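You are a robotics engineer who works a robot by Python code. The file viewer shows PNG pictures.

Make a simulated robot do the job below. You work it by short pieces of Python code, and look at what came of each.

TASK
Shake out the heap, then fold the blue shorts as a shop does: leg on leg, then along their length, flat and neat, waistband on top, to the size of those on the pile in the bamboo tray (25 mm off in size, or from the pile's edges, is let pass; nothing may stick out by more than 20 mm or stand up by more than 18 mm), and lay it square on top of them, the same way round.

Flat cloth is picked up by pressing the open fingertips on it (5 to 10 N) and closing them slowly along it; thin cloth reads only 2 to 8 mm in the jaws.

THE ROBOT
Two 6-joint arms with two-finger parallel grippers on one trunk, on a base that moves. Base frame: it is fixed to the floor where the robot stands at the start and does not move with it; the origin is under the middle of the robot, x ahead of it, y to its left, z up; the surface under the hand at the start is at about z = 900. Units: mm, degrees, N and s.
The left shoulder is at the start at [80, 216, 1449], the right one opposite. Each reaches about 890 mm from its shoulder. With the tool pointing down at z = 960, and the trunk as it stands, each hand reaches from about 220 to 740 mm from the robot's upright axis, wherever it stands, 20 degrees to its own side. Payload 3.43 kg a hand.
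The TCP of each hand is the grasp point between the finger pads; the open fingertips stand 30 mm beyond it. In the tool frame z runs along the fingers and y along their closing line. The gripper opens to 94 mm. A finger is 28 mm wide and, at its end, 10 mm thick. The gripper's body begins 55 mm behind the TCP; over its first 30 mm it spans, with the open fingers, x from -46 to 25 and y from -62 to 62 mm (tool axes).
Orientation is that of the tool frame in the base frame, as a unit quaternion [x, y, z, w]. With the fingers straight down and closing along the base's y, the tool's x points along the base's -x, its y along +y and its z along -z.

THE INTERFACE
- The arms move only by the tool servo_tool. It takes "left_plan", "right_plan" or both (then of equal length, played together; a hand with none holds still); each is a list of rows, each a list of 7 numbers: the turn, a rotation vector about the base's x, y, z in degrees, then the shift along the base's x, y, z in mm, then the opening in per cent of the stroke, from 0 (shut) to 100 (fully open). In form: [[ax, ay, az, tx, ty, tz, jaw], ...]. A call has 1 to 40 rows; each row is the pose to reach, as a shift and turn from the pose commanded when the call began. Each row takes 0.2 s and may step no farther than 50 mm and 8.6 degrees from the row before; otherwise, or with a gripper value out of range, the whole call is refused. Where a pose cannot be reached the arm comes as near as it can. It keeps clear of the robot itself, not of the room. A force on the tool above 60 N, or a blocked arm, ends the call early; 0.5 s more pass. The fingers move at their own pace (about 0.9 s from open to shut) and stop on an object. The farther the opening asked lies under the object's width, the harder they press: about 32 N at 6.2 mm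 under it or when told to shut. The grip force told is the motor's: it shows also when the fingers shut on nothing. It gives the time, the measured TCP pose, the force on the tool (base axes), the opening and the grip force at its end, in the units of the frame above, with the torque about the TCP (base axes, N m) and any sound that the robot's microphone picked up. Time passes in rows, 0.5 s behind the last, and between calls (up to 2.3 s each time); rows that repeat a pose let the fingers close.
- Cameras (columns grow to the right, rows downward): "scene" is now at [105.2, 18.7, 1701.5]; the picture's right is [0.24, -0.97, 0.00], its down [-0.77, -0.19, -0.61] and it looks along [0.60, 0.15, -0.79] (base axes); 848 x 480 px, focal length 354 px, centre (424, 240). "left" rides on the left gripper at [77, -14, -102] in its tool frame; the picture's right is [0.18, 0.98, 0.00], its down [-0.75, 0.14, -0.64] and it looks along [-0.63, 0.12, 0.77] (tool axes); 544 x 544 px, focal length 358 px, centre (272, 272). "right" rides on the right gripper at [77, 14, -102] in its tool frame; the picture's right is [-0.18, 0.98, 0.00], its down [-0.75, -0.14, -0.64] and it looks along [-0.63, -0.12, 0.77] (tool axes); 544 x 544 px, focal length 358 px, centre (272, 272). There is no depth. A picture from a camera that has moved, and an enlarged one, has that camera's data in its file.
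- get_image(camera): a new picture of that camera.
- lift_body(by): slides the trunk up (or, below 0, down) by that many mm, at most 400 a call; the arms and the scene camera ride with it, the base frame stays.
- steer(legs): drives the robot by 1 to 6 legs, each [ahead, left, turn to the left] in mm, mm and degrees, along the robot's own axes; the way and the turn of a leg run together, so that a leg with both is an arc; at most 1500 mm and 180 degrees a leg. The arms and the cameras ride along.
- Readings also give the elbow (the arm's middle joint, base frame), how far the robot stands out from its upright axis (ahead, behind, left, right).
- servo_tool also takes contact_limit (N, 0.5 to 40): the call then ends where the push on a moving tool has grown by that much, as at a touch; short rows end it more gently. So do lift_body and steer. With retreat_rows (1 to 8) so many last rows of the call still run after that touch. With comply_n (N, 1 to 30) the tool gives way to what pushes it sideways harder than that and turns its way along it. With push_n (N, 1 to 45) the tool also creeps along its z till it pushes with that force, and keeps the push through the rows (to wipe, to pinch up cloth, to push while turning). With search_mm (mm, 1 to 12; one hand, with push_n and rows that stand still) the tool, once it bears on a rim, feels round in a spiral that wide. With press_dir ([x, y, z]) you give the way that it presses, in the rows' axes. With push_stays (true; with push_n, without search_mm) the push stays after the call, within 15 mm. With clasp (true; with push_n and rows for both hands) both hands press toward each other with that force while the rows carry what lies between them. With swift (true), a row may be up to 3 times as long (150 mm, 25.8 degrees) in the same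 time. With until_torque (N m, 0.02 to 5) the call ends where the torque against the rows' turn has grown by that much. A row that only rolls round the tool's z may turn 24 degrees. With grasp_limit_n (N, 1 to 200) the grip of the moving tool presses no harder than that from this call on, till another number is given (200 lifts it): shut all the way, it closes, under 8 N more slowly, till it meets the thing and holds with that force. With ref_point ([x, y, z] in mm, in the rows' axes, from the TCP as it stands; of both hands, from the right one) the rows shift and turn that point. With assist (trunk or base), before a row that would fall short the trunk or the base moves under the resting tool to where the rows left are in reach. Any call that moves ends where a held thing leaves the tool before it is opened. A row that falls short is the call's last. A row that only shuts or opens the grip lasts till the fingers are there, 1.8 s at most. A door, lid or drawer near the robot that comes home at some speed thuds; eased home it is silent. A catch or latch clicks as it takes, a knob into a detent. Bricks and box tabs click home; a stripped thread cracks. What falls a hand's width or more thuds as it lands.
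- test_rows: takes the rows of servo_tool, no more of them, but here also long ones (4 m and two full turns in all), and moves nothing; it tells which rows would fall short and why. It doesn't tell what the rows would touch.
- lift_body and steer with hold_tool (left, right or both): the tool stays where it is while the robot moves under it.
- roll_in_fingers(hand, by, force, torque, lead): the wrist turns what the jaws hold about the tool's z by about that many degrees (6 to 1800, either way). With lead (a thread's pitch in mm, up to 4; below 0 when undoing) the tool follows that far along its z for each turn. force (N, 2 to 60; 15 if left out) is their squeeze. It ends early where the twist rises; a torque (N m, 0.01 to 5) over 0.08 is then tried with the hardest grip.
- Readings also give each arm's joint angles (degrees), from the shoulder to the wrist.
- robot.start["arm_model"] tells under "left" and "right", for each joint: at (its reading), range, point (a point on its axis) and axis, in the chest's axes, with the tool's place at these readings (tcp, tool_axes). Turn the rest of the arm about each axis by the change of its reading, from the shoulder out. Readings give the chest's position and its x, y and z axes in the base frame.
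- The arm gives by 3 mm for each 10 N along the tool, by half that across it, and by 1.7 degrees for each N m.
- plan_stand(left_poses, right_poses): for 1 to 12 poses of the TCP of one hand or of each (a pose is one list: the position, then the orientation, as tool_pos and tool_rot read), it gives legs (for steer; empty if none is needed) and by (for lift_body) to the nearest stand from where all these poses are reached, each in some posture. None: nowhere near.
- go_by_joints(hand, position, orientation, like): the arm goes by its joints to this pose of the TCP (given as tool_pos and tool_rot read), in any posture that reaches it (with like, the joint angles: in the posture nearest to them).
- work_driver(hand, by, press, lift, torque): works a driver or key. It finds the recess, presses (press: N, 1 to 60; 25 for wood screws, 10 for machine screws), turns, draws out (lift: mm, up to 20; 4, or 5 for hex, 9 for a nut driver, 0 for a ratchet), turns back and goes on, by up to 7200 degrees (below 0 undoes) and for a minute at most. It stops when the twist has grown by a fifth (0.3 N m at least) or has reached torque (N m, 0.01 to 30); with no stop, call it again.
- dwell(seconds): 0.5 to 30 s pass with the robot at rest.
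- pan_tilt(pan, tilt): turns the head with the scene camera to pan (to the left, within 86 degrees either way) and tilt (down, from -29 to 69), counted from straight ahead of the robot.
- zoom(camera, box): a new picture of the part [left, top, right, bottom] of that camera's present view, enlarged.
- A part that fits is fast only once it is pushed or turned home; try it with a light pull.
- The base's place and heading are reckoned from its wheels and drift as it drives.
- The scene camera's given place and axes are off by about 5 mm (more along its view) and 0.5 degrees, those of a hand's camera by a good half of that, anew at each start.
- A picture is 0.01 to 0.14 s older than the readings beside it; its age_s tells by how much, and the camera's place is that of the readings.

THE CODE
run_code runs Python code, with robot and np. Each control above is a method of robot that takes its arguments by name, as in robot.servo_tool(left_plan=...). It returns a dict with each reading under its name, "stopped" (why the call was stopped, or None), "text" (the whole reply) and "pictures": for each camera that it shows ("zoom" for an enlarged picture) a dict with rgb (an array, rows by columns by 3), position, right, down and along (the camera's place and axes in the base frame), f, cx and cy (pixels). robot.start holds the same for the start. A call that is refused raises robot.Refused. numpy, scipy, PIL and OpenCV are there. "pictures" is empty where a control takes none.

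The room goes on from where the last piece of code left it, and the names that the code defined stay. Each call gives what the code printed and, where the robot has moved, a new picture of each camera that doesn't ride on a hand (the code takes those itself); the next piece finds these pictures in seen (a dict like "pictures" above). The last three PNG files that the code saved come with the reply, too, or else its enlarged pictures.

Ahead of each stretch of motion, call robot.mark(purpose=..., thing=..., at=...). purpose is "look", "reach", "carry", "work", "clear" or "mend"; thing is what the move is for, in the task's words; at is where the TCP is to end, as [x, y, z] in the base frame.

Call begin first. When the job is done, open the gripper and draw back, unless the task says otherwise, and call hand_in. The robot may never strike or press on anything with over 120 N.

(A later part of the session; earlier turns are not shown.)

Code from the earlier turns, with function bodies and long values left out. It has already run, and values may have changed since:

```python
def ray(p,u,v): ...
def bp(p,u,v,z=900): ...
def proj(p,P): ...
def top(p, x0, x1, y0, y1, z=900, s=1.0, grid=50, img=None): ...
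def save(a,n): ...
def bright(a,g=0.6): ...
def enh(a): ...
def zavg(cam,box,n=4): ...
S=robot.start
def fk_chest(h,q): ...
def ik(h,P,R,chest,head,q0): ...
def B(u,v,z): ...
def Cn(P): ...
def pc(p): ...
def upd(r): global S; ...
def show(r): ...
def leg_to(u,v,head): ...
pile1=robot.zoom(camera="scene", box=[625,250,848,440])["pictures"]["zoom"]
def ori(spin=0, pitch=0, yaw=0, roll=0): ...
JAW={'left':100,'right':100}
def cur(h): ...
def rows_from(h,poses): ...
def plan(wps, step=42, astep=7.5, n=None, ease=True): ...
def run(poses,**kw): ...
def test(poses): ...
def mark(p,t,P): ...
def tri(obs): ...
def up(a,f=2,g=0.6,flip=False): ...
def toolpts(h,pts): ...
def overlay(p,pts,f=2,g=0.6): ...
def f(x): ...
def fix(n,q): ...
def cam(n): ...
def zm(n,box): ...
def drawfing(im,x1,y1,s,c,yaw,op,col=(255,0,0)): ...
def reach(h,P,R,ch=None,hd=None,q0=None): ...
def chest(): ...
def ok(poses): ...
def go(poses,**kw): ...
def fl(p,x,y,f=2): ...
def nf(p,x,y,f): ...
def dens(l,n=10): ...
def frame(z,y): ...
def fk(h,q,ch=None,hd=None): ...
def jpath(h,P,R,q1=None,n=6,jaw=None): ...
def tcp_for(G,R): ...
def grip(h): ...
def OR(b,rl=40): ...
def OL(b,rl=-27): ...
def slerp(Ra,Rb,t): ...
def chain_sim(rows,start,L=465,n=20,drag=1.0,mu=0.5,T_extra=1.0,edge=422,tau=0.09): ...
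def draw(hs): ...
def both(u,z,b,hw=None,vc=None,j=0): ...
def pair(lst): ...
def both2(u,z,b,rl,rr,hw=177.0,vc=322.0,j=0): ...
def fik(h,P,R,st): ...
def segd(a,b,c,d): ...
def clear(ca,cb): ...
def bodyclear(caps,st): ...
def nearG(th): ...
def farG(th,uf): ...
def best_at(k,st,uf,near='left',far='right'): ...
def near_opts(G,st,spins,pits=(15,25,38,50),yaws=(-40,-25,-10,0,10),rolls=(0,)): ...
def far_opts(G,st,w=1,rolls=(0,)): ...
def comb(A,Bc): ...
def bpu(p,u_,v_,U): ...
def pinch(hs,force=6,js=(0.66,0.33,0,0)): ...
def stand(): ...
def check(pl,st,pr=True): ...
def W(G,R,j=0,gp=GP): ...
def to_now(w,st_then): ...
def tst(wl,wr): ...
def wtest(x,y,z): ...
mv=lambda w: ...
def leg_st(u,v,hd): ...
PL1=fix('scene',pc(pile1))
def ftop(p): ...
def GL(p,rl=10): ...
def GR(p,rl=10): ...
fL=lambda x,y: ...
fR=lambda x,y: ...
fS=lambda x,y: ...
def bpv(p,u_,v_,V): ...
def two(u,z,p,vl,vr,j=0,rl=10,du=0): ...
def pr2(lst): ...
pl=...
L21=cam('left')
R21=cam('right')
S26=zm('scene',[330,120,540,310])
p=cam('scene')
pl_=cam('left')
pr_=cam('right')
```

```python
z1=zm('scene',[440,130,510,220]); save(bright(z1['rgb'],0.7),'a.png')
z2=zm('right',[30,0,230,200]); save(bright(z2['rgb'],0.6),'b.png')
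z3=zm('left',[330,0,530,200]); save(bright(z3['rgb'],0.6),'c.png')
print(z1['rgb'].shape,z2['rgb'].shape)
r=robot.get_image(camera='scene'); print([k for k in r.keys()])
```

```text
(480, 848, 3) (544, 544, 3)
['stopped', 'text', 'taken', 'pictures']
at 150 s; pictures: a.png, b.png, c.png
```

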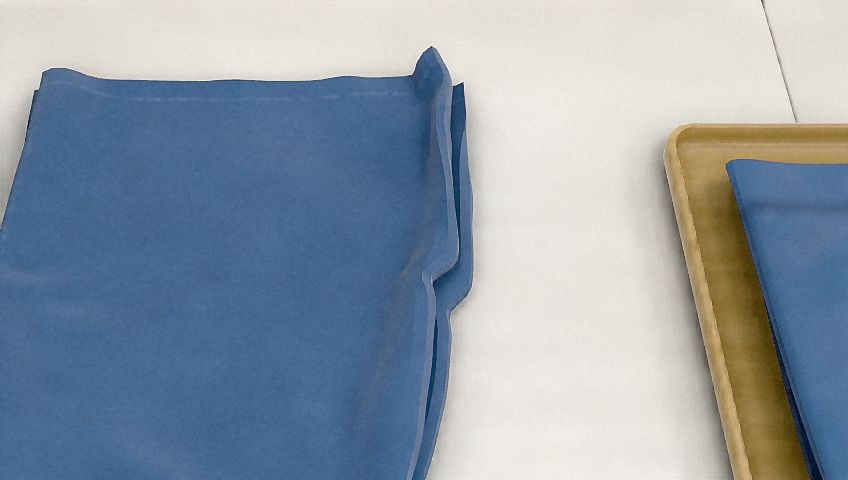

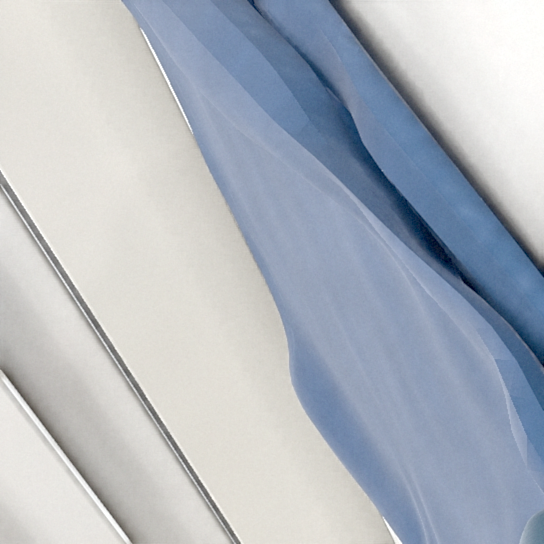

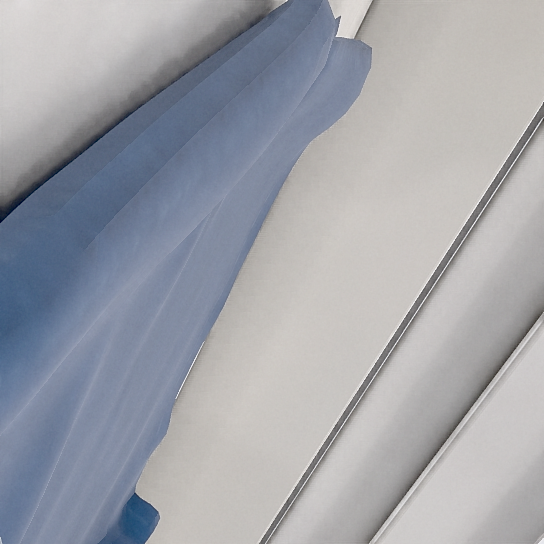

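```python
wp=[two(410,945,60,288,139),two(345,1015,51,292,143),two(250,1080,39,297,148)]
pl=plan(pr2(wp),step=28,astep=6)
print(len(pl['left']),check(pl,stand(),False))
mark('work','blue shorts',wp[-1][0][0])
r=go(pl)
p=cam('scene'); save(up(p['rgb'],2),'a.png')
pl_=cam('left'); pr_=cam('right')
save(np.hstack([up(pl_['rgb'],1.5),up(pr_['rgb'],1.5)]),'b.png')
save(top(p,300,950,-500,450,z=905,s=1.3,img=bright(p['rgb'])),'c.png')
```

```text
9 [ 4. 97. 44.]
stopped: None t 152.3
left C [ 231.9  301.7 1101.8] F [-0.9 -1.6  1.7] w 7.3 g 13.3 q [-27.7, -13.4, 0.0, 142.3, -7.9, -89.3, -68.4]
right C [ 231.7  142.4 1101.2] F [-1.2 -1.3  1.9] w 7.1 g 31.9 q [-26.3, -13.9, 0.0, 142.6, -6.9, -89.0, -69.7]
at 153 s; pictures: scene, a.png, b.png, c.png
```

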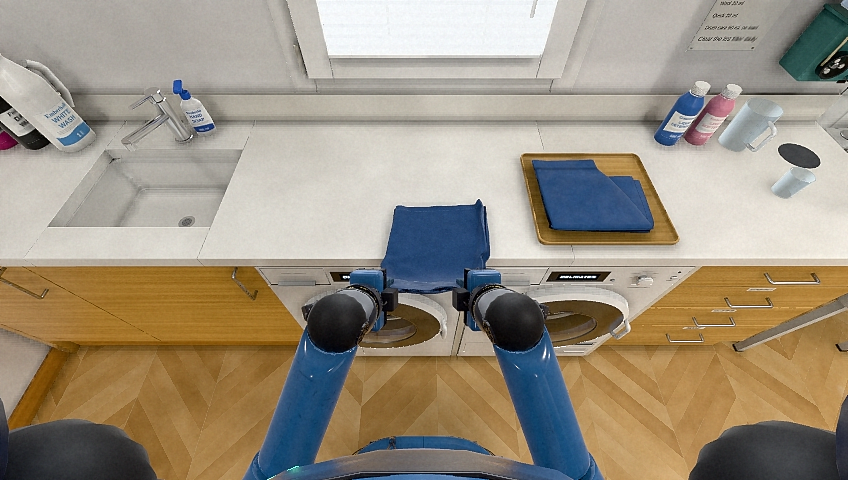

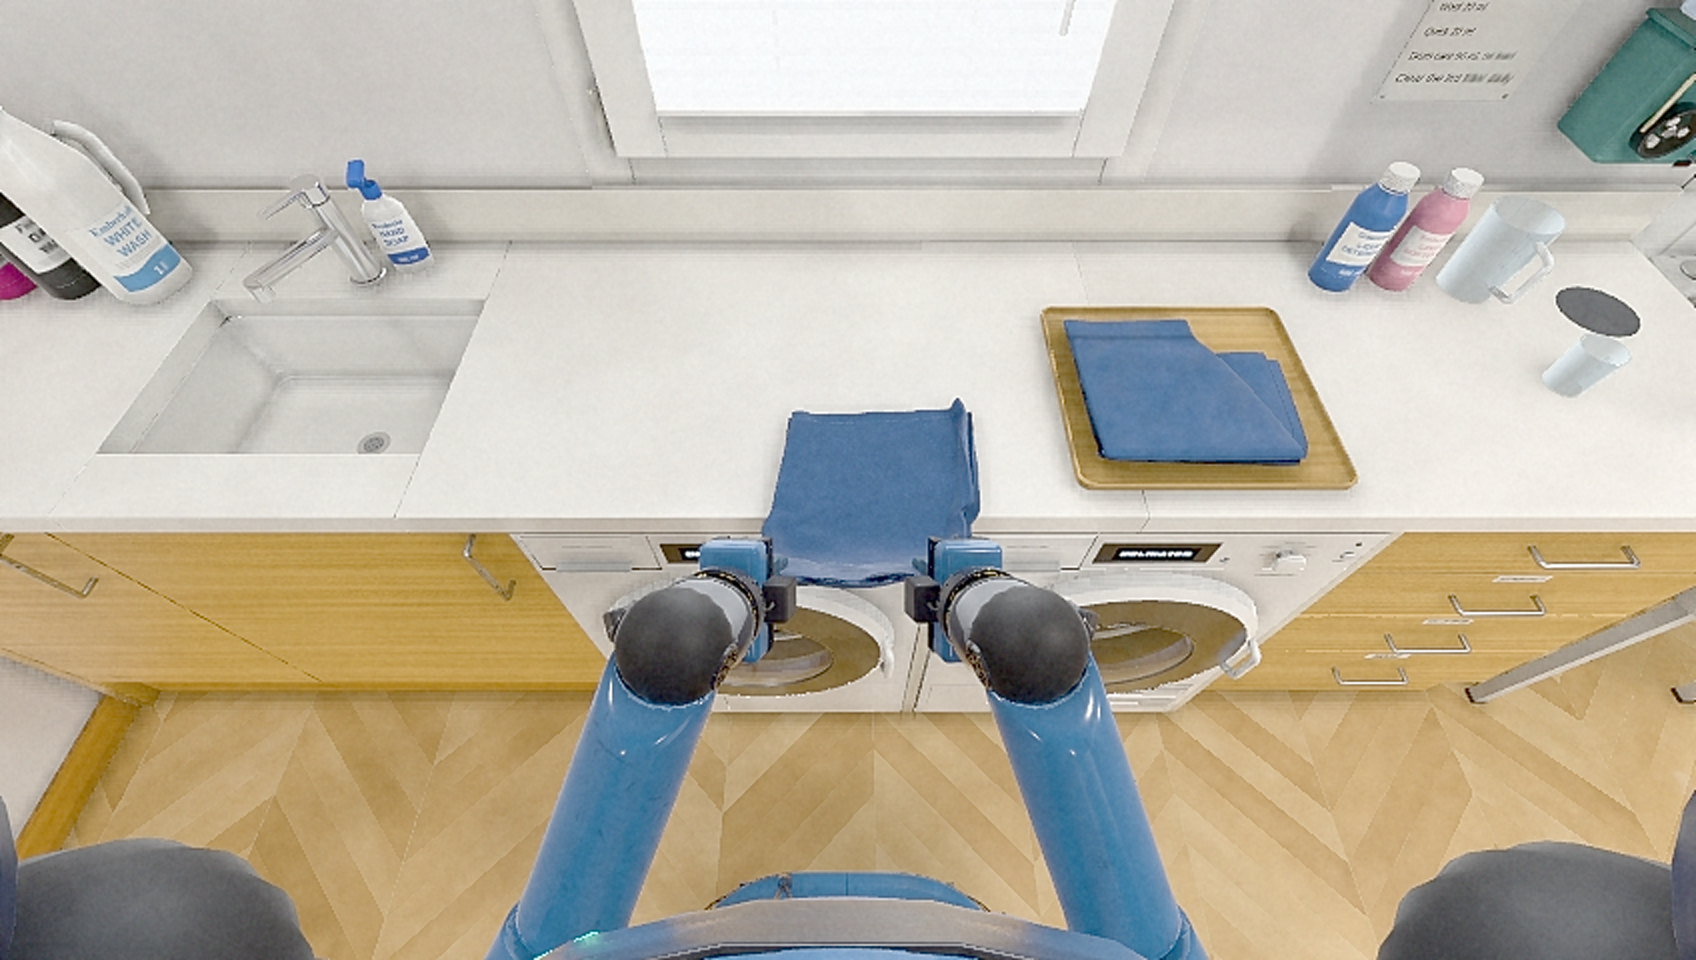

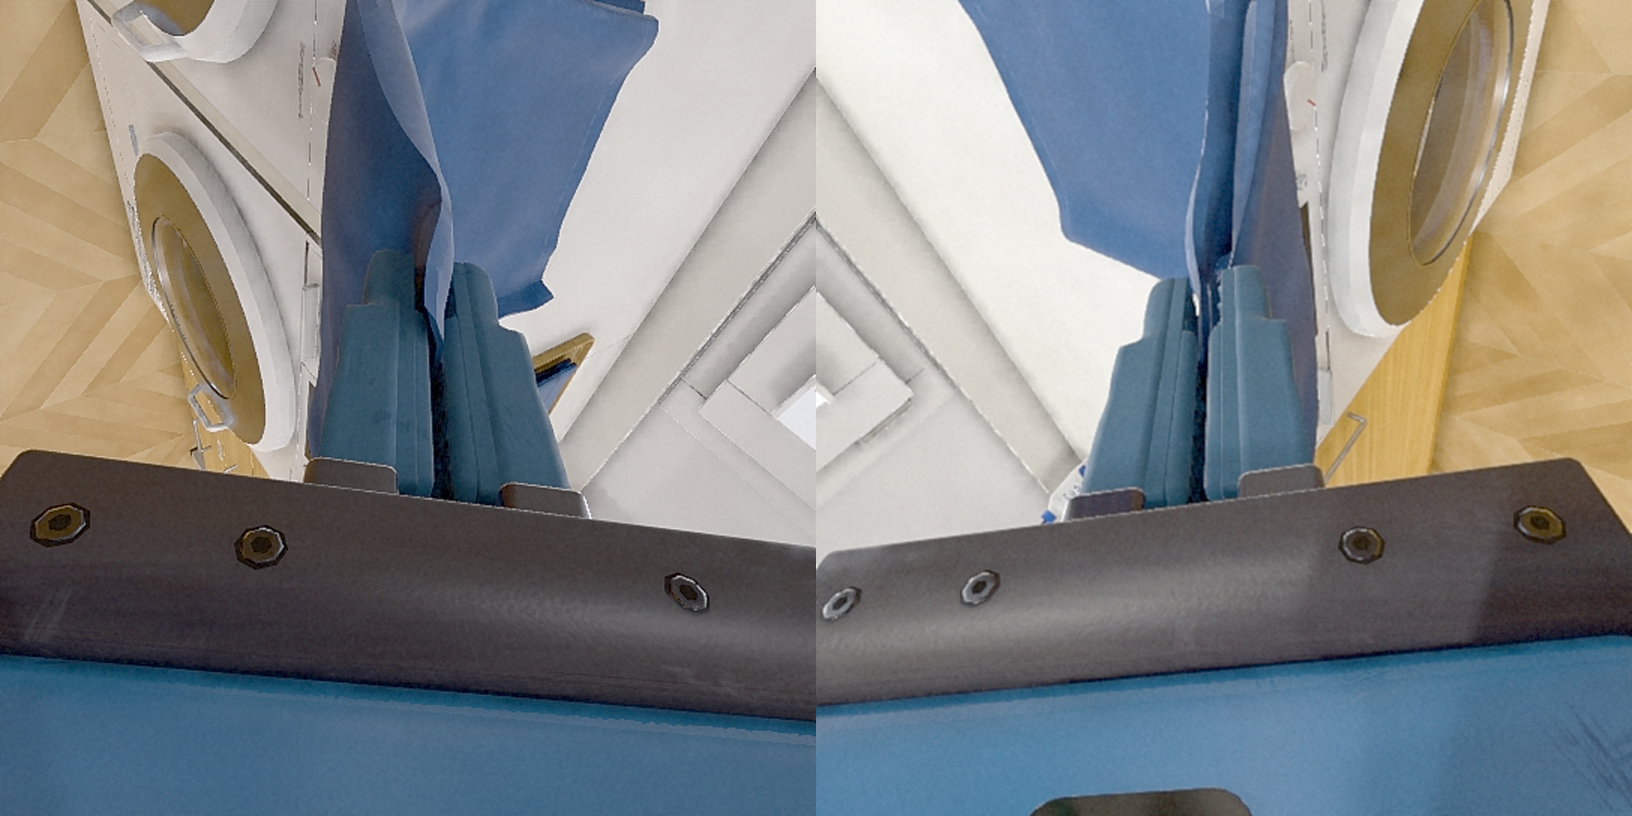

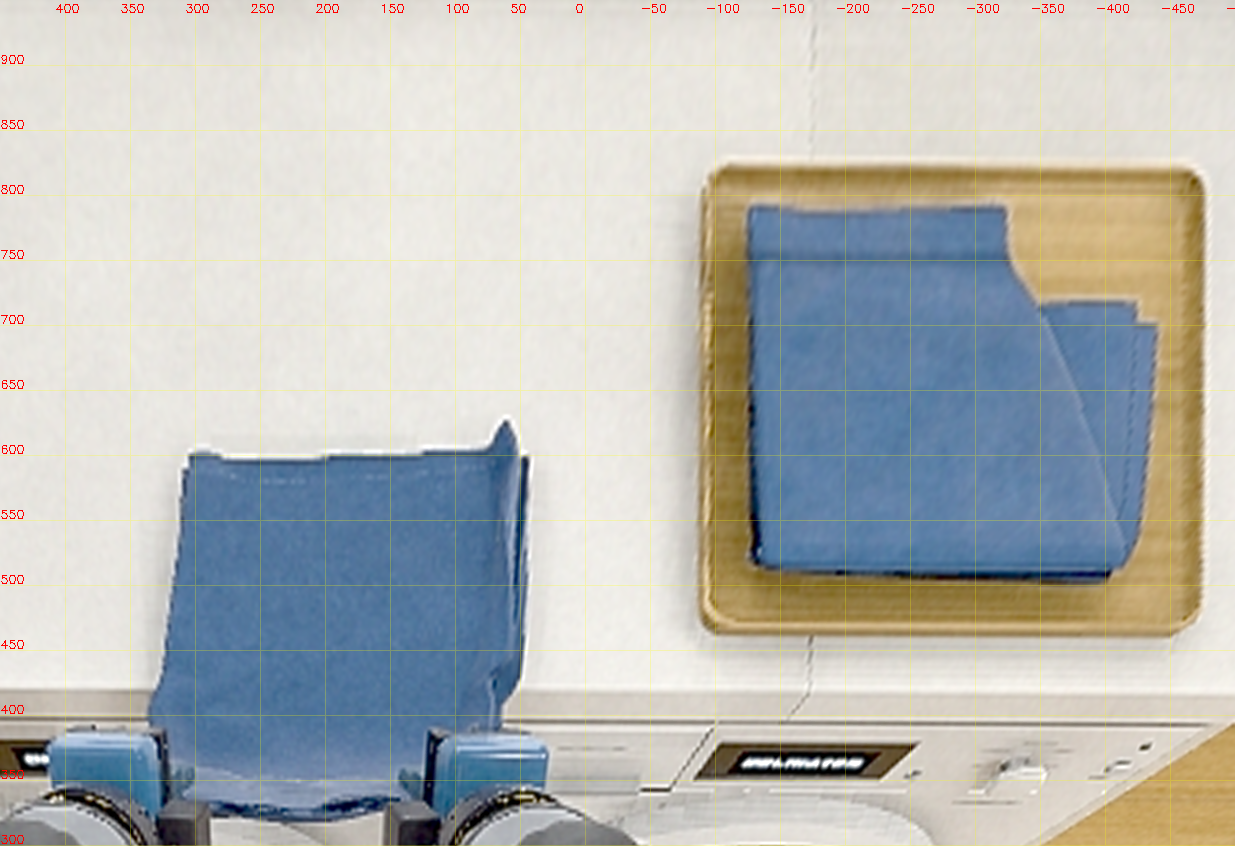

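```python
wp=[two(280,1122,37,301,152),two(395,1152,28,308,159),two(505,1072,14,313,164)]
pl=plan(pr2(wp),step=30,astep=6)
print(len(pl['left']),check(pl,stand(),False))
for u0 in (30,45,60):
    st=(u0,236,0,1449)
    print(u0,check(pr2([wp[-1]]),st,True),check(pr2([two(570,1000,-5,315,166),two(628,930,-22,315,166),two(650,975,-22,315,166)]),st,True))
```

```text
11 [ 2. 98. 46.]
[ -16.   10.    0.  124.    7. -118.  -71.] -3 [ -17.   10.    0.  124.    6. -118.  -71.] -3 arm 98 body 51
[ -11.   25.    0.   89.   12. -116.  -73.] -1 [ -12.   25.    0.   89.   12. -116.  -72.] -1 arm 98 body 59
[ -9.  55.   0.  18.  13. -93. -81.] -2 [-10.  55.   0.  18.  14. -93. -80.] -3 arm 98 body 66
[ -9.  59.   0.  18.  13. -98. -80.] -2 [-10.  59.   0.  18.  14. -97. -79.] -3 arm 98 body 66
30 [-3. 98. 51.] [-3. 98. 59.]
[ -17.    8.    0.  127.    6. -119.  -71.] -4 [ -18.    9.    0.  127.    6. -119.  -70.] -4 arm 98 body 50
[ -12.   22.    0.   93.   12. -117.  -72.] -2 [ -13.   23.    0.   92.   12. -117.  -71.] -2 arm 98 body 58
[  -9.   47.    0.   35.   14. -101.  -78.] 2 [ -10.   47.    0.   34.   14. -101.  -78.] 2 arm 98 body 66
[  -9.   51.    0.   34.   14. -105.  -78.] 2 [ -10.   52.    0.   33.   14. -104.  -77.] 2 arm 98 body 66
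45 [-4. 98. 50.] [-2. 98. 58.]
[ -18.    6.    0.  130.    6. -119.  -70.] -4 [ -18.    7.    0.  129.    6. -119.  -69.] -4 arm 98 body 49
[ -12.   20.    0.   96.   12. -119.  -72.] -4 [ -13.   20.    0.   96.   12. -118.  -71.] -3 arm 98 body 57
[  -9.   42.    0.   44.   14. -106.  -77.] 7 [ -10.   42.    0.   43.   14. -105.  -76.] 6 arm 98 body 66
[  -9.   46.    0.   44.   14. -110.  -76.] 5 [ -10.   47.    0.   43.   14. -109.  -76.] 6 arm 98 body 66
60 [-4. 98. 49.] [-4. 98. 57.]
at 153 s; pictures: none, as the robot has not moved
```

```python
wp=[two(280,1122,37,301,152),two(395,1152,30,308,159),two(500,1078,23,313,164)]
pl=plan(pr2(wp),step=30,astep=6)
print(len(pl['left']),check(pl,stand(),False))
st=(54,236,0,1449)
print(check(pr2([wp[-1],two(570,1003,6,315,166),two(628,930,-20,315,166),two(650,975,-20,315,166)]),st,True))
mark('work','blue shorts',wp[-1][0][0])
r=go(pl)
p=cam('scene'); save(bright(zm('scene',[340,150,530,300])['rgb'],0.7),'a.png')
pl_=cam('left'); pr_=cam('right')
save(np.hstack([up(pl_['rgb'],1.5),up(pr_['rgb'],1.5)]),'b.png')
```

```text
11 [ 4. 98. 46.]
[ -20.    1.    0.  135.    2. -111.  -71.] 4 [ -20.    2.    0.  134.    2. -111.  -71.] 4 arm 98 body 47
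[ -13.   15.    0.  105.    9. -111.  -74.] 4 [ -14.   15.    0.  104.    9. -111.  -73.] 4 arm 98 body 54
[ -10.   41.    0.   46.   14. -105.  -77.] 8 [ -10.   42.    0.   45.   14. -104.  -77.] 7 arm 98 body 65
[  -9.   46.    0.   46.   14. -109.  -77.] 6 [ -10.   46.    0.   45.   14. -108.  -76.] 7 arm 98 body 66
[ 4. 98. 47.]
stopped: None t 155.9
left C [ 488.7  318.3 1104.6] F [-1.4 -0.7  0.9] w 7.3 g 13.3 q [-9.8, 31.2, 0.0, 90.0, 5.8, -96.9, -80.1]
right C [ 488.5  158.9 1105. ] F [-0.5 -0.4  0.5] w 7.1 g 31.9 q [-12.8, 32.1, 0.0, 88.4, 5.0, -96.1, -78.0]
at 156 s; pictures: scene, a.png, b.png
```

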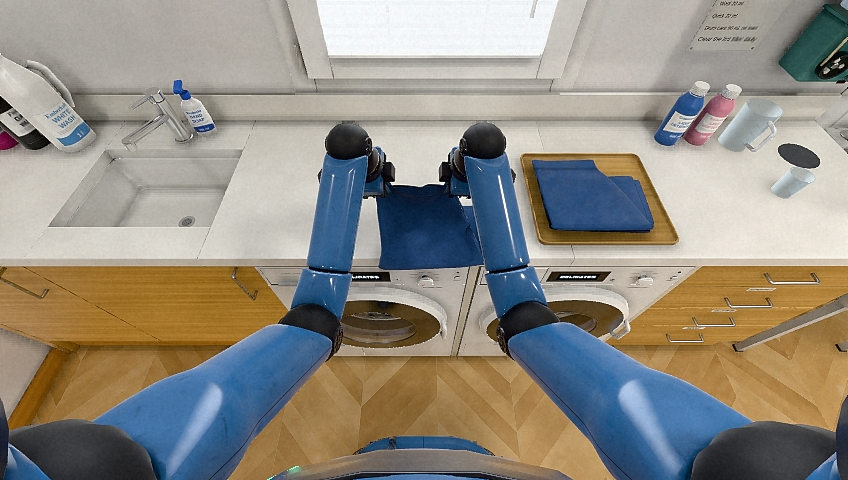

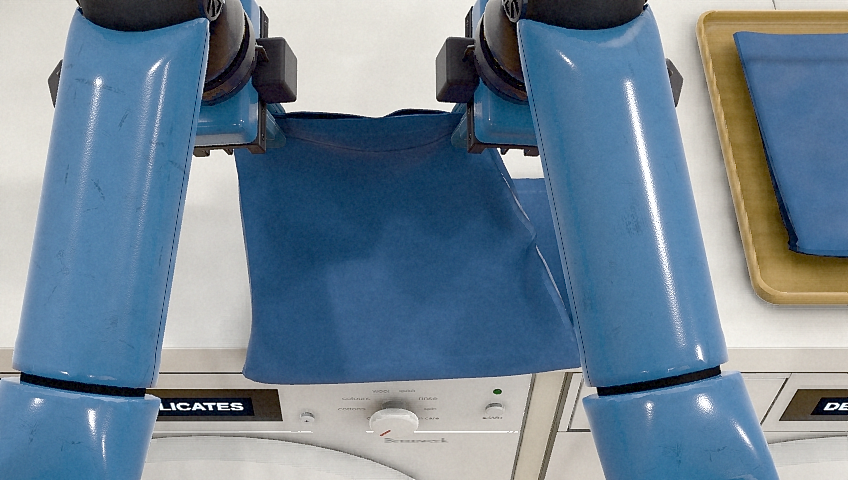

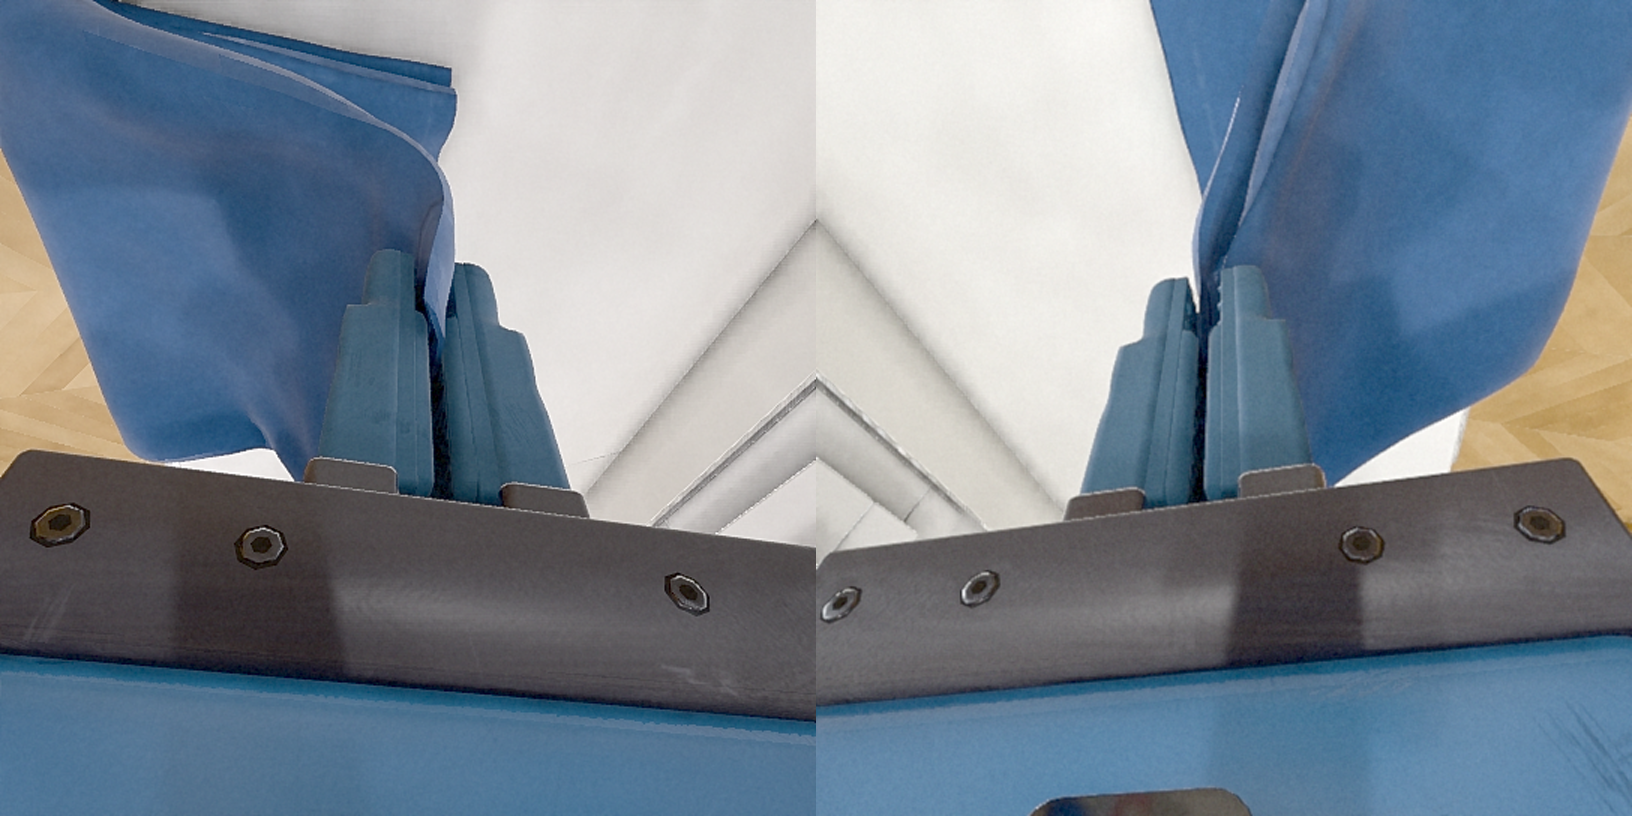

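```python
z=zm('scene',[340,150,530,300])
for nm,(x,y),zz in [('noseL',(250,380),910),('noseM',(400,381),910),('noseR',(580,368),915),('hemR',(525,178),910),('edge',(150,348),900)]:
    print(nm,bp(z,x,y,zz).round())
print(bp(pl_,*nf(pl_,451,68,1.5)[1:],903).round(),bp(pl_,*nf(pl_,456,92,1.5)[1:],912).round())
lg=leg_st(54,236,0); print(lg)
mark('work','blue shorts',cur('left')[0])
r=upd(robot.steer(legs=[lg],hold_tool='both')); show(r); print(stand())
p=cam('scene'); save(bright(zm('scene',[300,200,560,420])['rgb'],0.7),'a.png')
pl_=cam('left'); pr_=cam('right')
save(np.hstack([up(pl_['rgb'],1.5),up(pr_['rgb'],1.5)]),'b.png')
```

```text
noseL [386. 334. 910.]
noseM [384. 214. 910.]
noseR [393.  70. 915.]
hemR [595.  99. 910.]
edge [423. 420. 900.]
[588. 313. 903.] [589. 305. 912.]
[227.1507851688966, 10.27604700609389, 0.18521277149673487]
stopped: None t 161.5
left C [ 485.4  320.1 1104.7] F [ 0.1 -1.4  0.8] w 7.3 g 13.5 q [-19.8, 1.4, 0.0, 134.7, 1.7, -111.3, -71.1]
right C [ 485.2  160.9 1105.1] F [-0.9 -1.1  0.4] w 7.1 g 32.3 q [-20.4, 1.7, 0.0, 134.5, 1.9, -111.3, -70.9]
(np.float64(50.86179622886496), np.float64(237.84139186519533), np.float64(0.03615390845953215), np.float64(1448.9999999999998))
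at 162 s; pictures: scene, a.png, b.png
```

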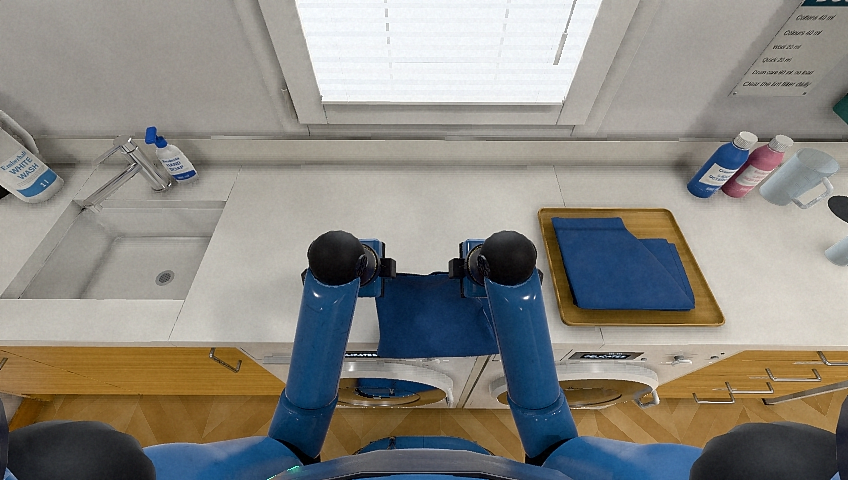

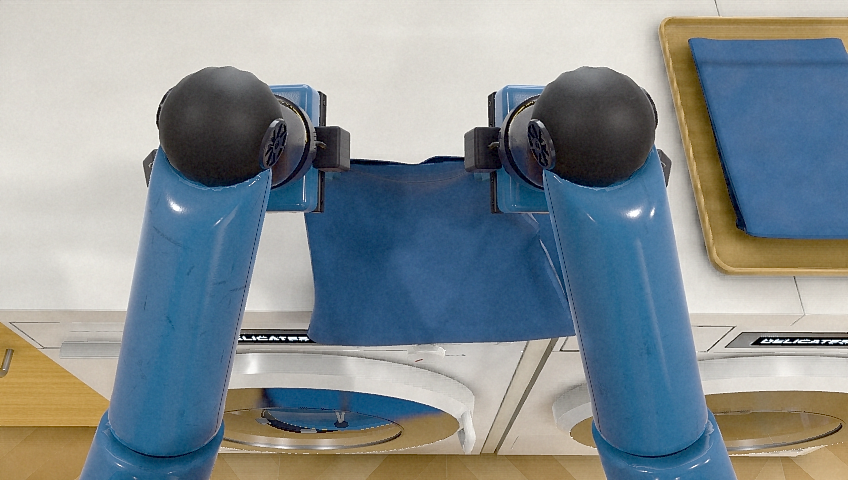

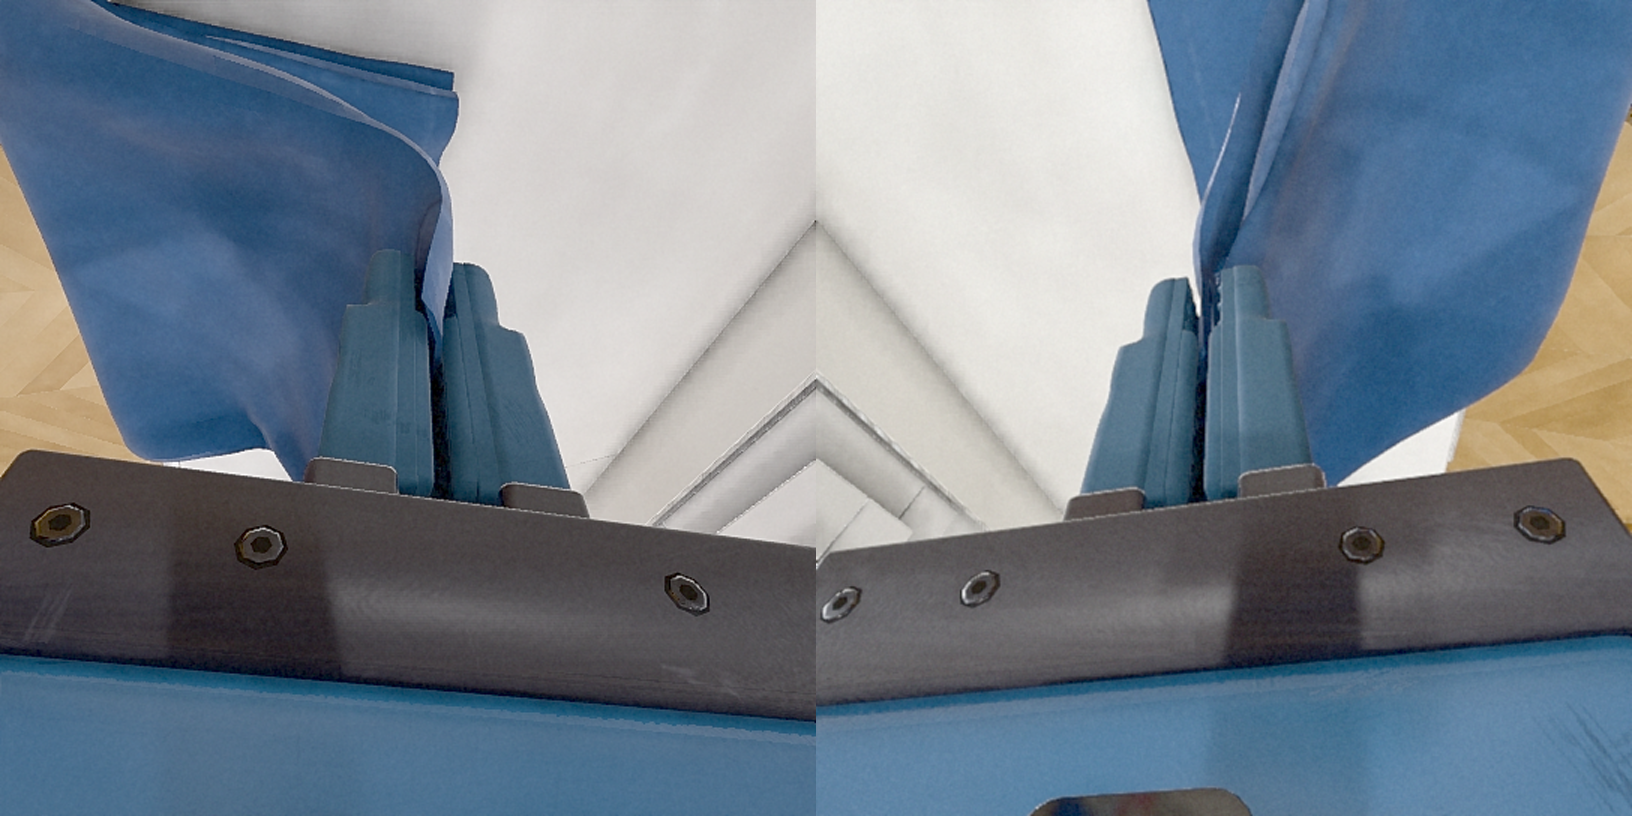

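```python
PZ2=zm('scene',[530,195,740,335]); PS2=cam('scene')
wp=[two(566,1006,6,315,166),two(624,932,-20,315,166)]
pl=plan(pr2(wp),step=24,astep=6)
print(len(pl['left']),check(pl,stand(),False))
mark('work','blue shorts',wp[-1][0][0])
r=go(pl)
z=zm('scene',[300,200,560,420]); save(bright(z['rgb'],0.7),'a.png')
pl_=cam('left'); pr_=cam('right')
save(np.hstack([up(pl_['rgb'],1.5),up(pr_['rgb'],1.5)]),'b.png')
save(top(z,340,720,0,400,z=920,s=2.2,img=bright(z['rgb'])),'c.png')
```

```text
9 [ 3. 97. 48.]
stopped: None t 164.6
left C [633.9 319.3 958.4] F [ 0.3 -1.5  0. ] w 7.3 g 13.6 q [-9.9, 40.8, 0.0, 46.8, 13.5, -105.3, -76.9]
right C [634.9 160.6 959. ] F [-0.8 -1.2  1.4] w 7.0 g 32.8 q [-10.1, 40.9, 0.0, 46.6, 14.0, -104.9, -76.7]
at 165 s; pictures: scene, a.png, b.png, c.png
```

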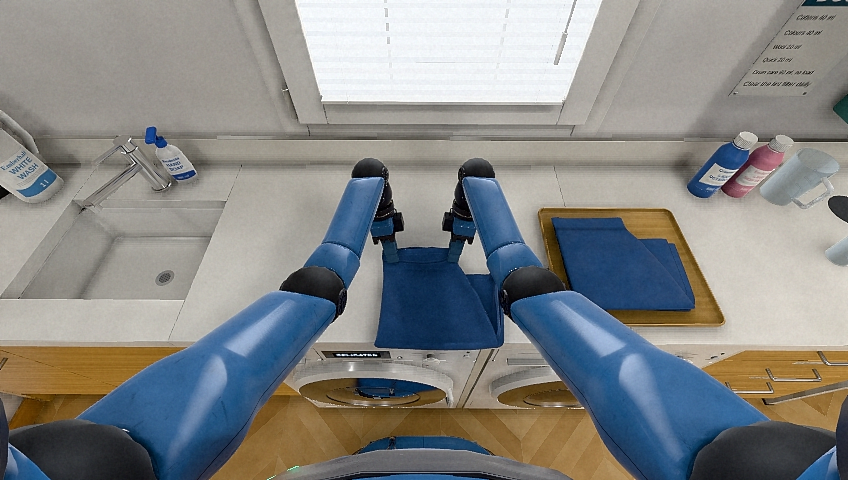

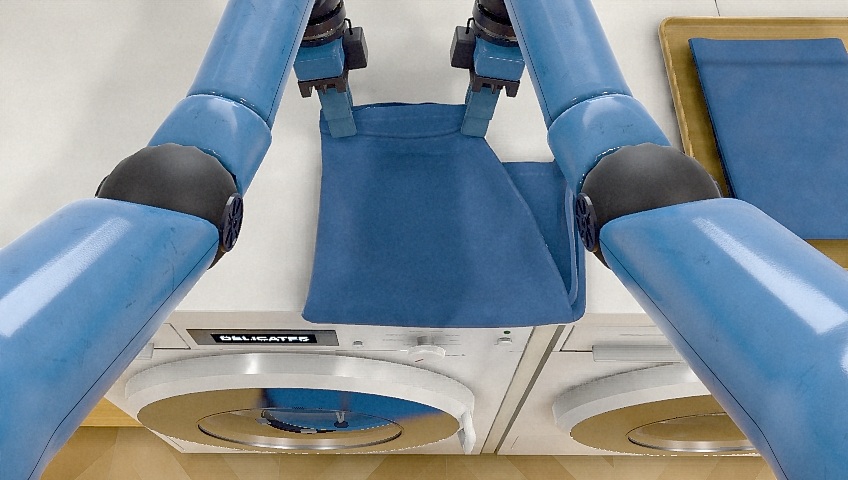

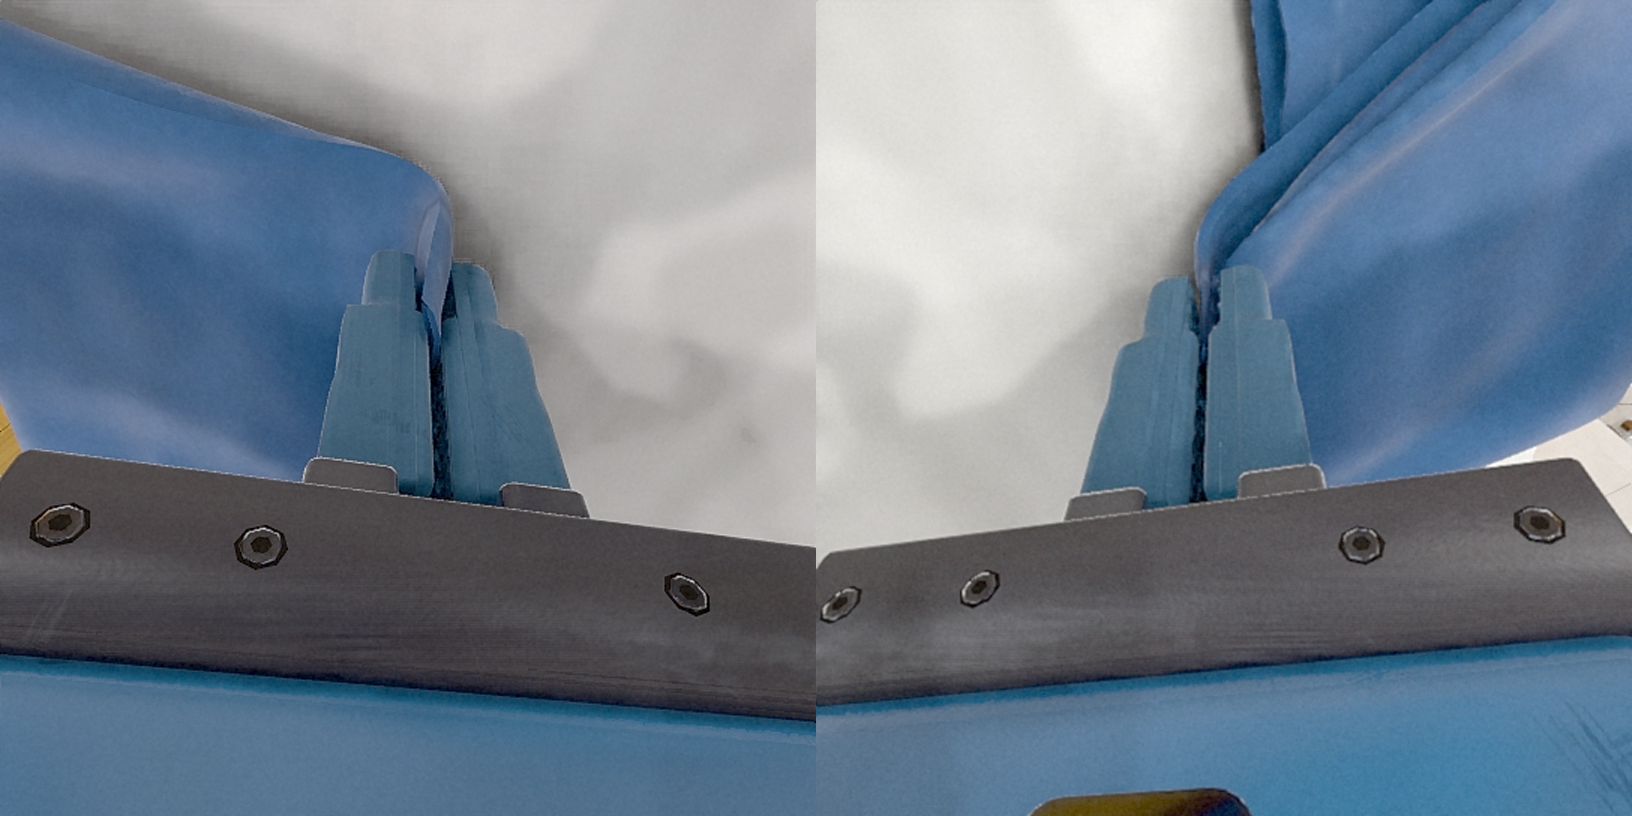

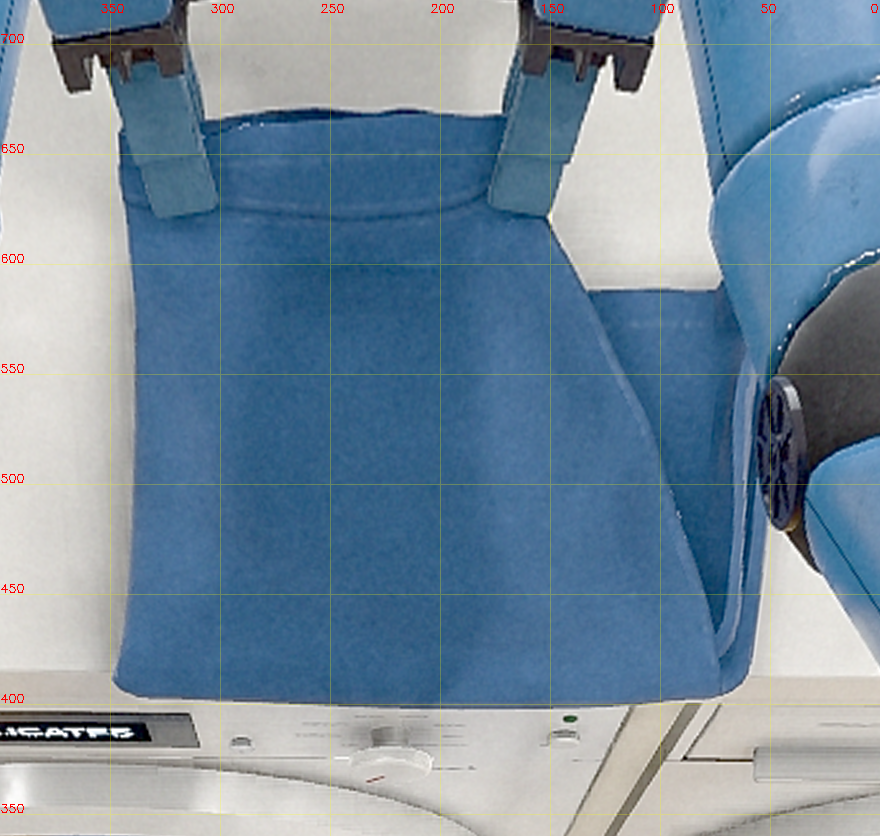

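```python
wp=[two(628,932,-20,315,166,j=35),two(642,938,-19,315,166,j=62),two(662,962,-14,315,166,j=66),two(664,1030,6,322,159,j=66)]
a=plan(pr2(wp[2:]),step=30,astep=7) if False else None
P_=pr2([two(625,932,-20,315,166,j=30),two(628,932,-20,315,166,j=55),two(634,934,-20,315,166,j=65),two(646,940,-19,315,166,j=65),two(660,954,-16,315,166,j=65),two(668,976,-10,316,165,j=65),two(666,1005,-2,319,162,j=65),two(658,1030,6,322,159,j=65),two(650,1042,12,324,157,j=65)])
print(check(P_,stand(),True))
mark('clear','blue shorts',P_['left'][-1][0])
r=go(P_)
z=zm('scene',[300,200,560,420]); save(bright(z['rgb'],0.7),'a.png')
pl_=cam('left'); pr_=cam('right')
save(np.hstack([up(pl_['rgb'],1.5),up(pr_['rgb'],1.5)]),'b.png')
save(top(z,340,720,0,400,z=920,s=2.2,img=bright(z['rgb'])),'c.png')
```

```text
[ -10.   41.    0.   46.   14. -105.  -77.] 8 [ -10.   41.    0.   46.   14. -105.  -77.] 8 arm 98 body 65
[ -10.   42.    0.   45.   14. -104.  -77.] 7 [ -10.   42.    0.   44.   14. -104.  -77.] 7 arm 98 body 66
[ -10.   44.    0.   42.   13. -103.  -78.] 5 [ -10.   44.    0.   42.   14. -103.  -77.] 5 arm 98 body 66
[  -9.   46.    0.   39.   13. -102.  -78.] 4 [ -10.   46.    0.   39.   13. -101.  -78.] 4 arm 98 body 66
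[  -9.   46.    0.   43.   13. -102.  -78.] 6 [ -10.   46.    0.   42.   13. -102.  -78.] 6 arm 98 body 66
[ -10.   41.    0.   56.   12. -105.  -77.] 10 [ -10.   41.    0.   56.   12. -105.  -77.] 10 arm 100 body 66
[ -10.   35.    0.   73.   11. -108.  -77.] 7 [ -10.   35.    0.   73.   11. -108.  -76.] 7 arm 106 body 63
[ -10.   29.    0.   87.    9. -108.  -77.] 7 [ -11.   30.    0.   87.    9. -108.  -76.] 7 arm 112 body 61
[ -11.   25.    0.   96.    8. -107.  -77.] 8 [ -11.   25.    0.   95.    8. -107.  -77.] 8 arm 116 body 60
[ 4. 98. 60.]
stopped: None t 167.7
left C [ 643.7  329.8 1070.5] F [-0.4 -0.9  1.2] w 61.5 g 0.1 q [-10.5, 25.1, 0.0, 95.9, 8.3, -107.2, -77.1]
right C [ 643.1  152.3 1069.9] F [0.3 0.2 1.3] w 61.0 g 0.1 q [-11.5, 25.2, 0.0, 95.7, 7.5, -107.2, -76.4]
at 168 s; pictures: scene, a.png, b.png, c.png
```

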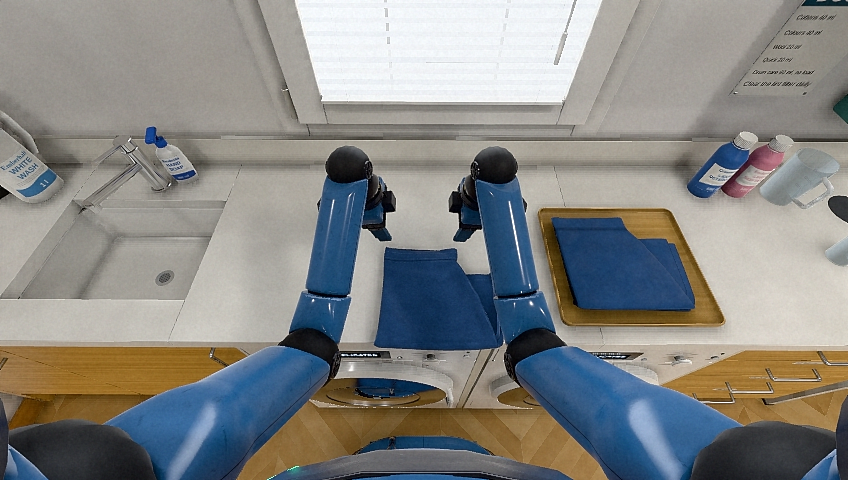

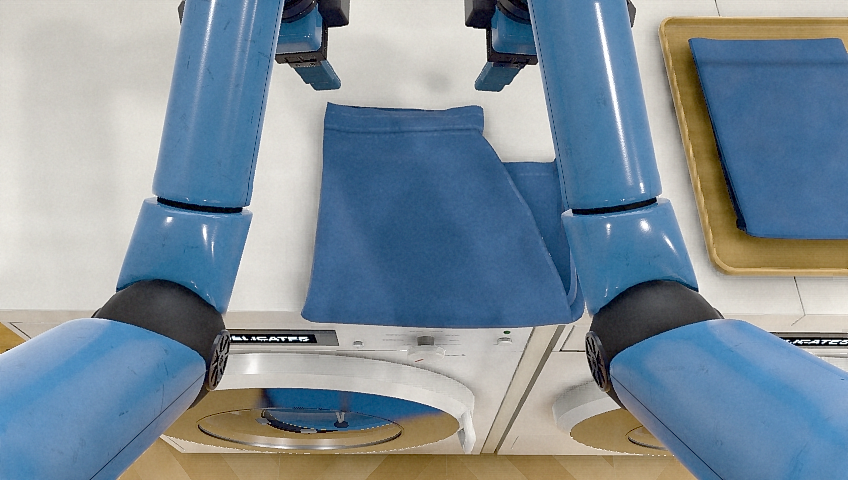

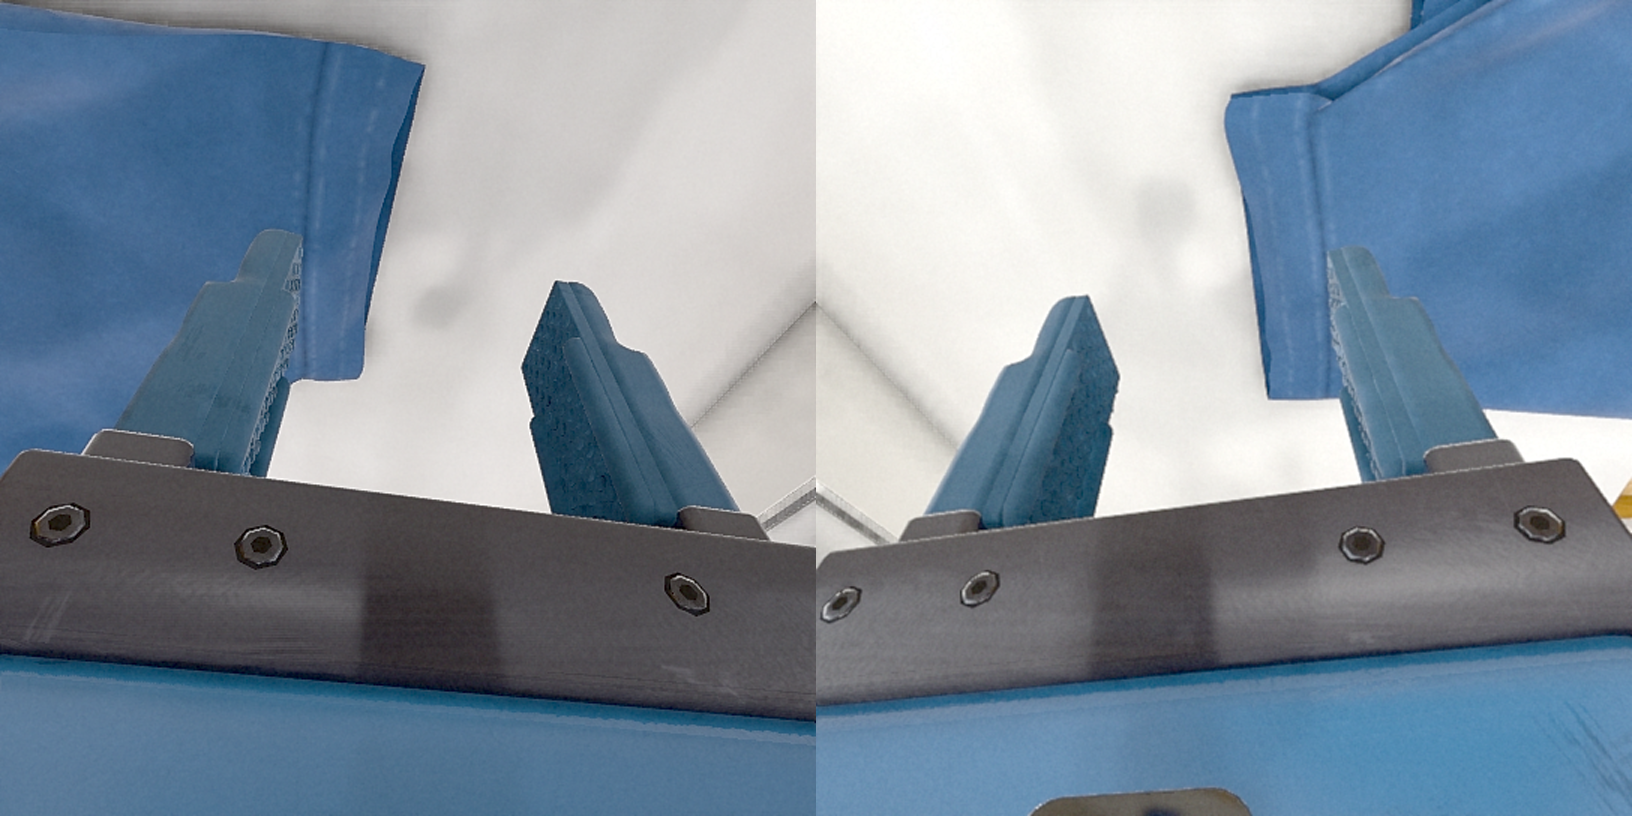

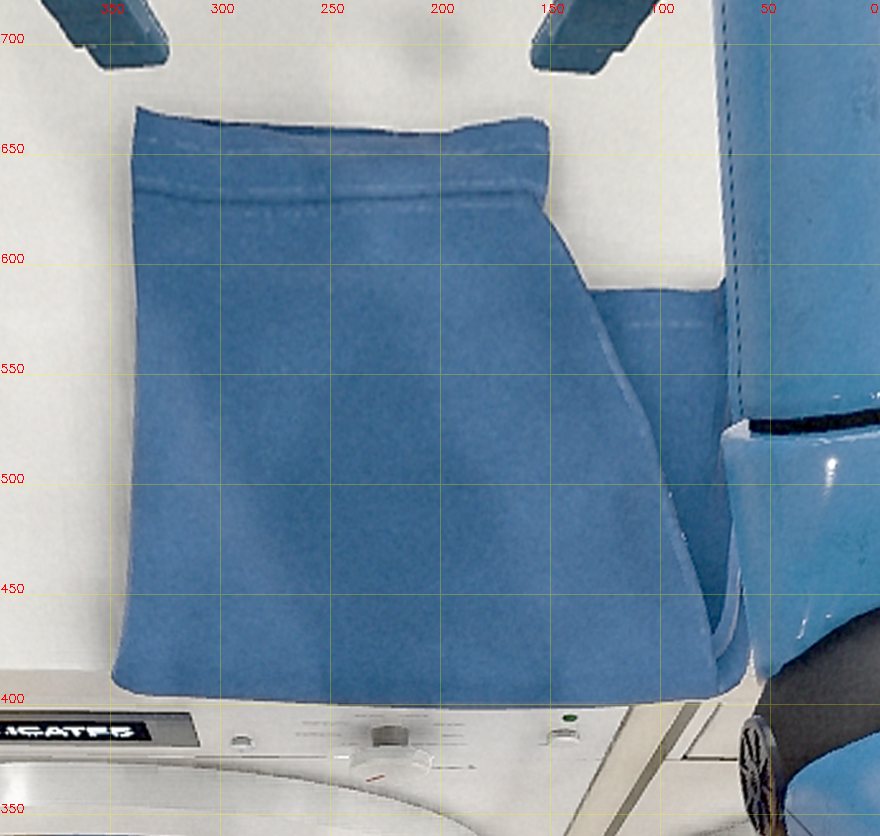

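```python
FZ1=z; FL1=pl_; FR1=pr_
print('band L',tri([(z,327,102),nf(pl_,424,66,1.5),nf(pr_,1269-816,399,1.5)]))
print('band R',tri([(z,482,107),nf(pl_,361,378,1.5),nf(pr_,1230-816,97,1.5)]))
print('seam L',tri([(z,324,129),nf(pl_,331,43,1.5)]))
FZ1b=zm('scene',[365,240,515,355]); save(bright(FZ1b['rgb'],0.6),'a.png')
PZ3=zm('scene',[535,200,735,335]); save(bright(PZ3['rgb'],0.6),'b.png')
print(type(PL1),type(pile1))
save(bright(PL1['rgb'],0.6),'c.png'); print(PL1['position'])
```

```text
band L (array([671.6, 340.2, 917.7]), [array([-1.5,  0.7]), array([-0.5,  3. ]), array([-0.9, -0.3])])
band R (array([667.7, 150. , 911.8]), [array([0.3, 0.8]), array([-1.6, -0. ]), array([-3.7,  1.8])])
seam L (array([636.2, 341.7, 912.1]), [array([-1.1,  1. ]), array([1.9, 3.3])])
<class 'dict'> <class 'dict'>
[ 145.09959245  335.10375747 1701.4       ]
at 168 s; pictures: a.png, b.png, c.png
```

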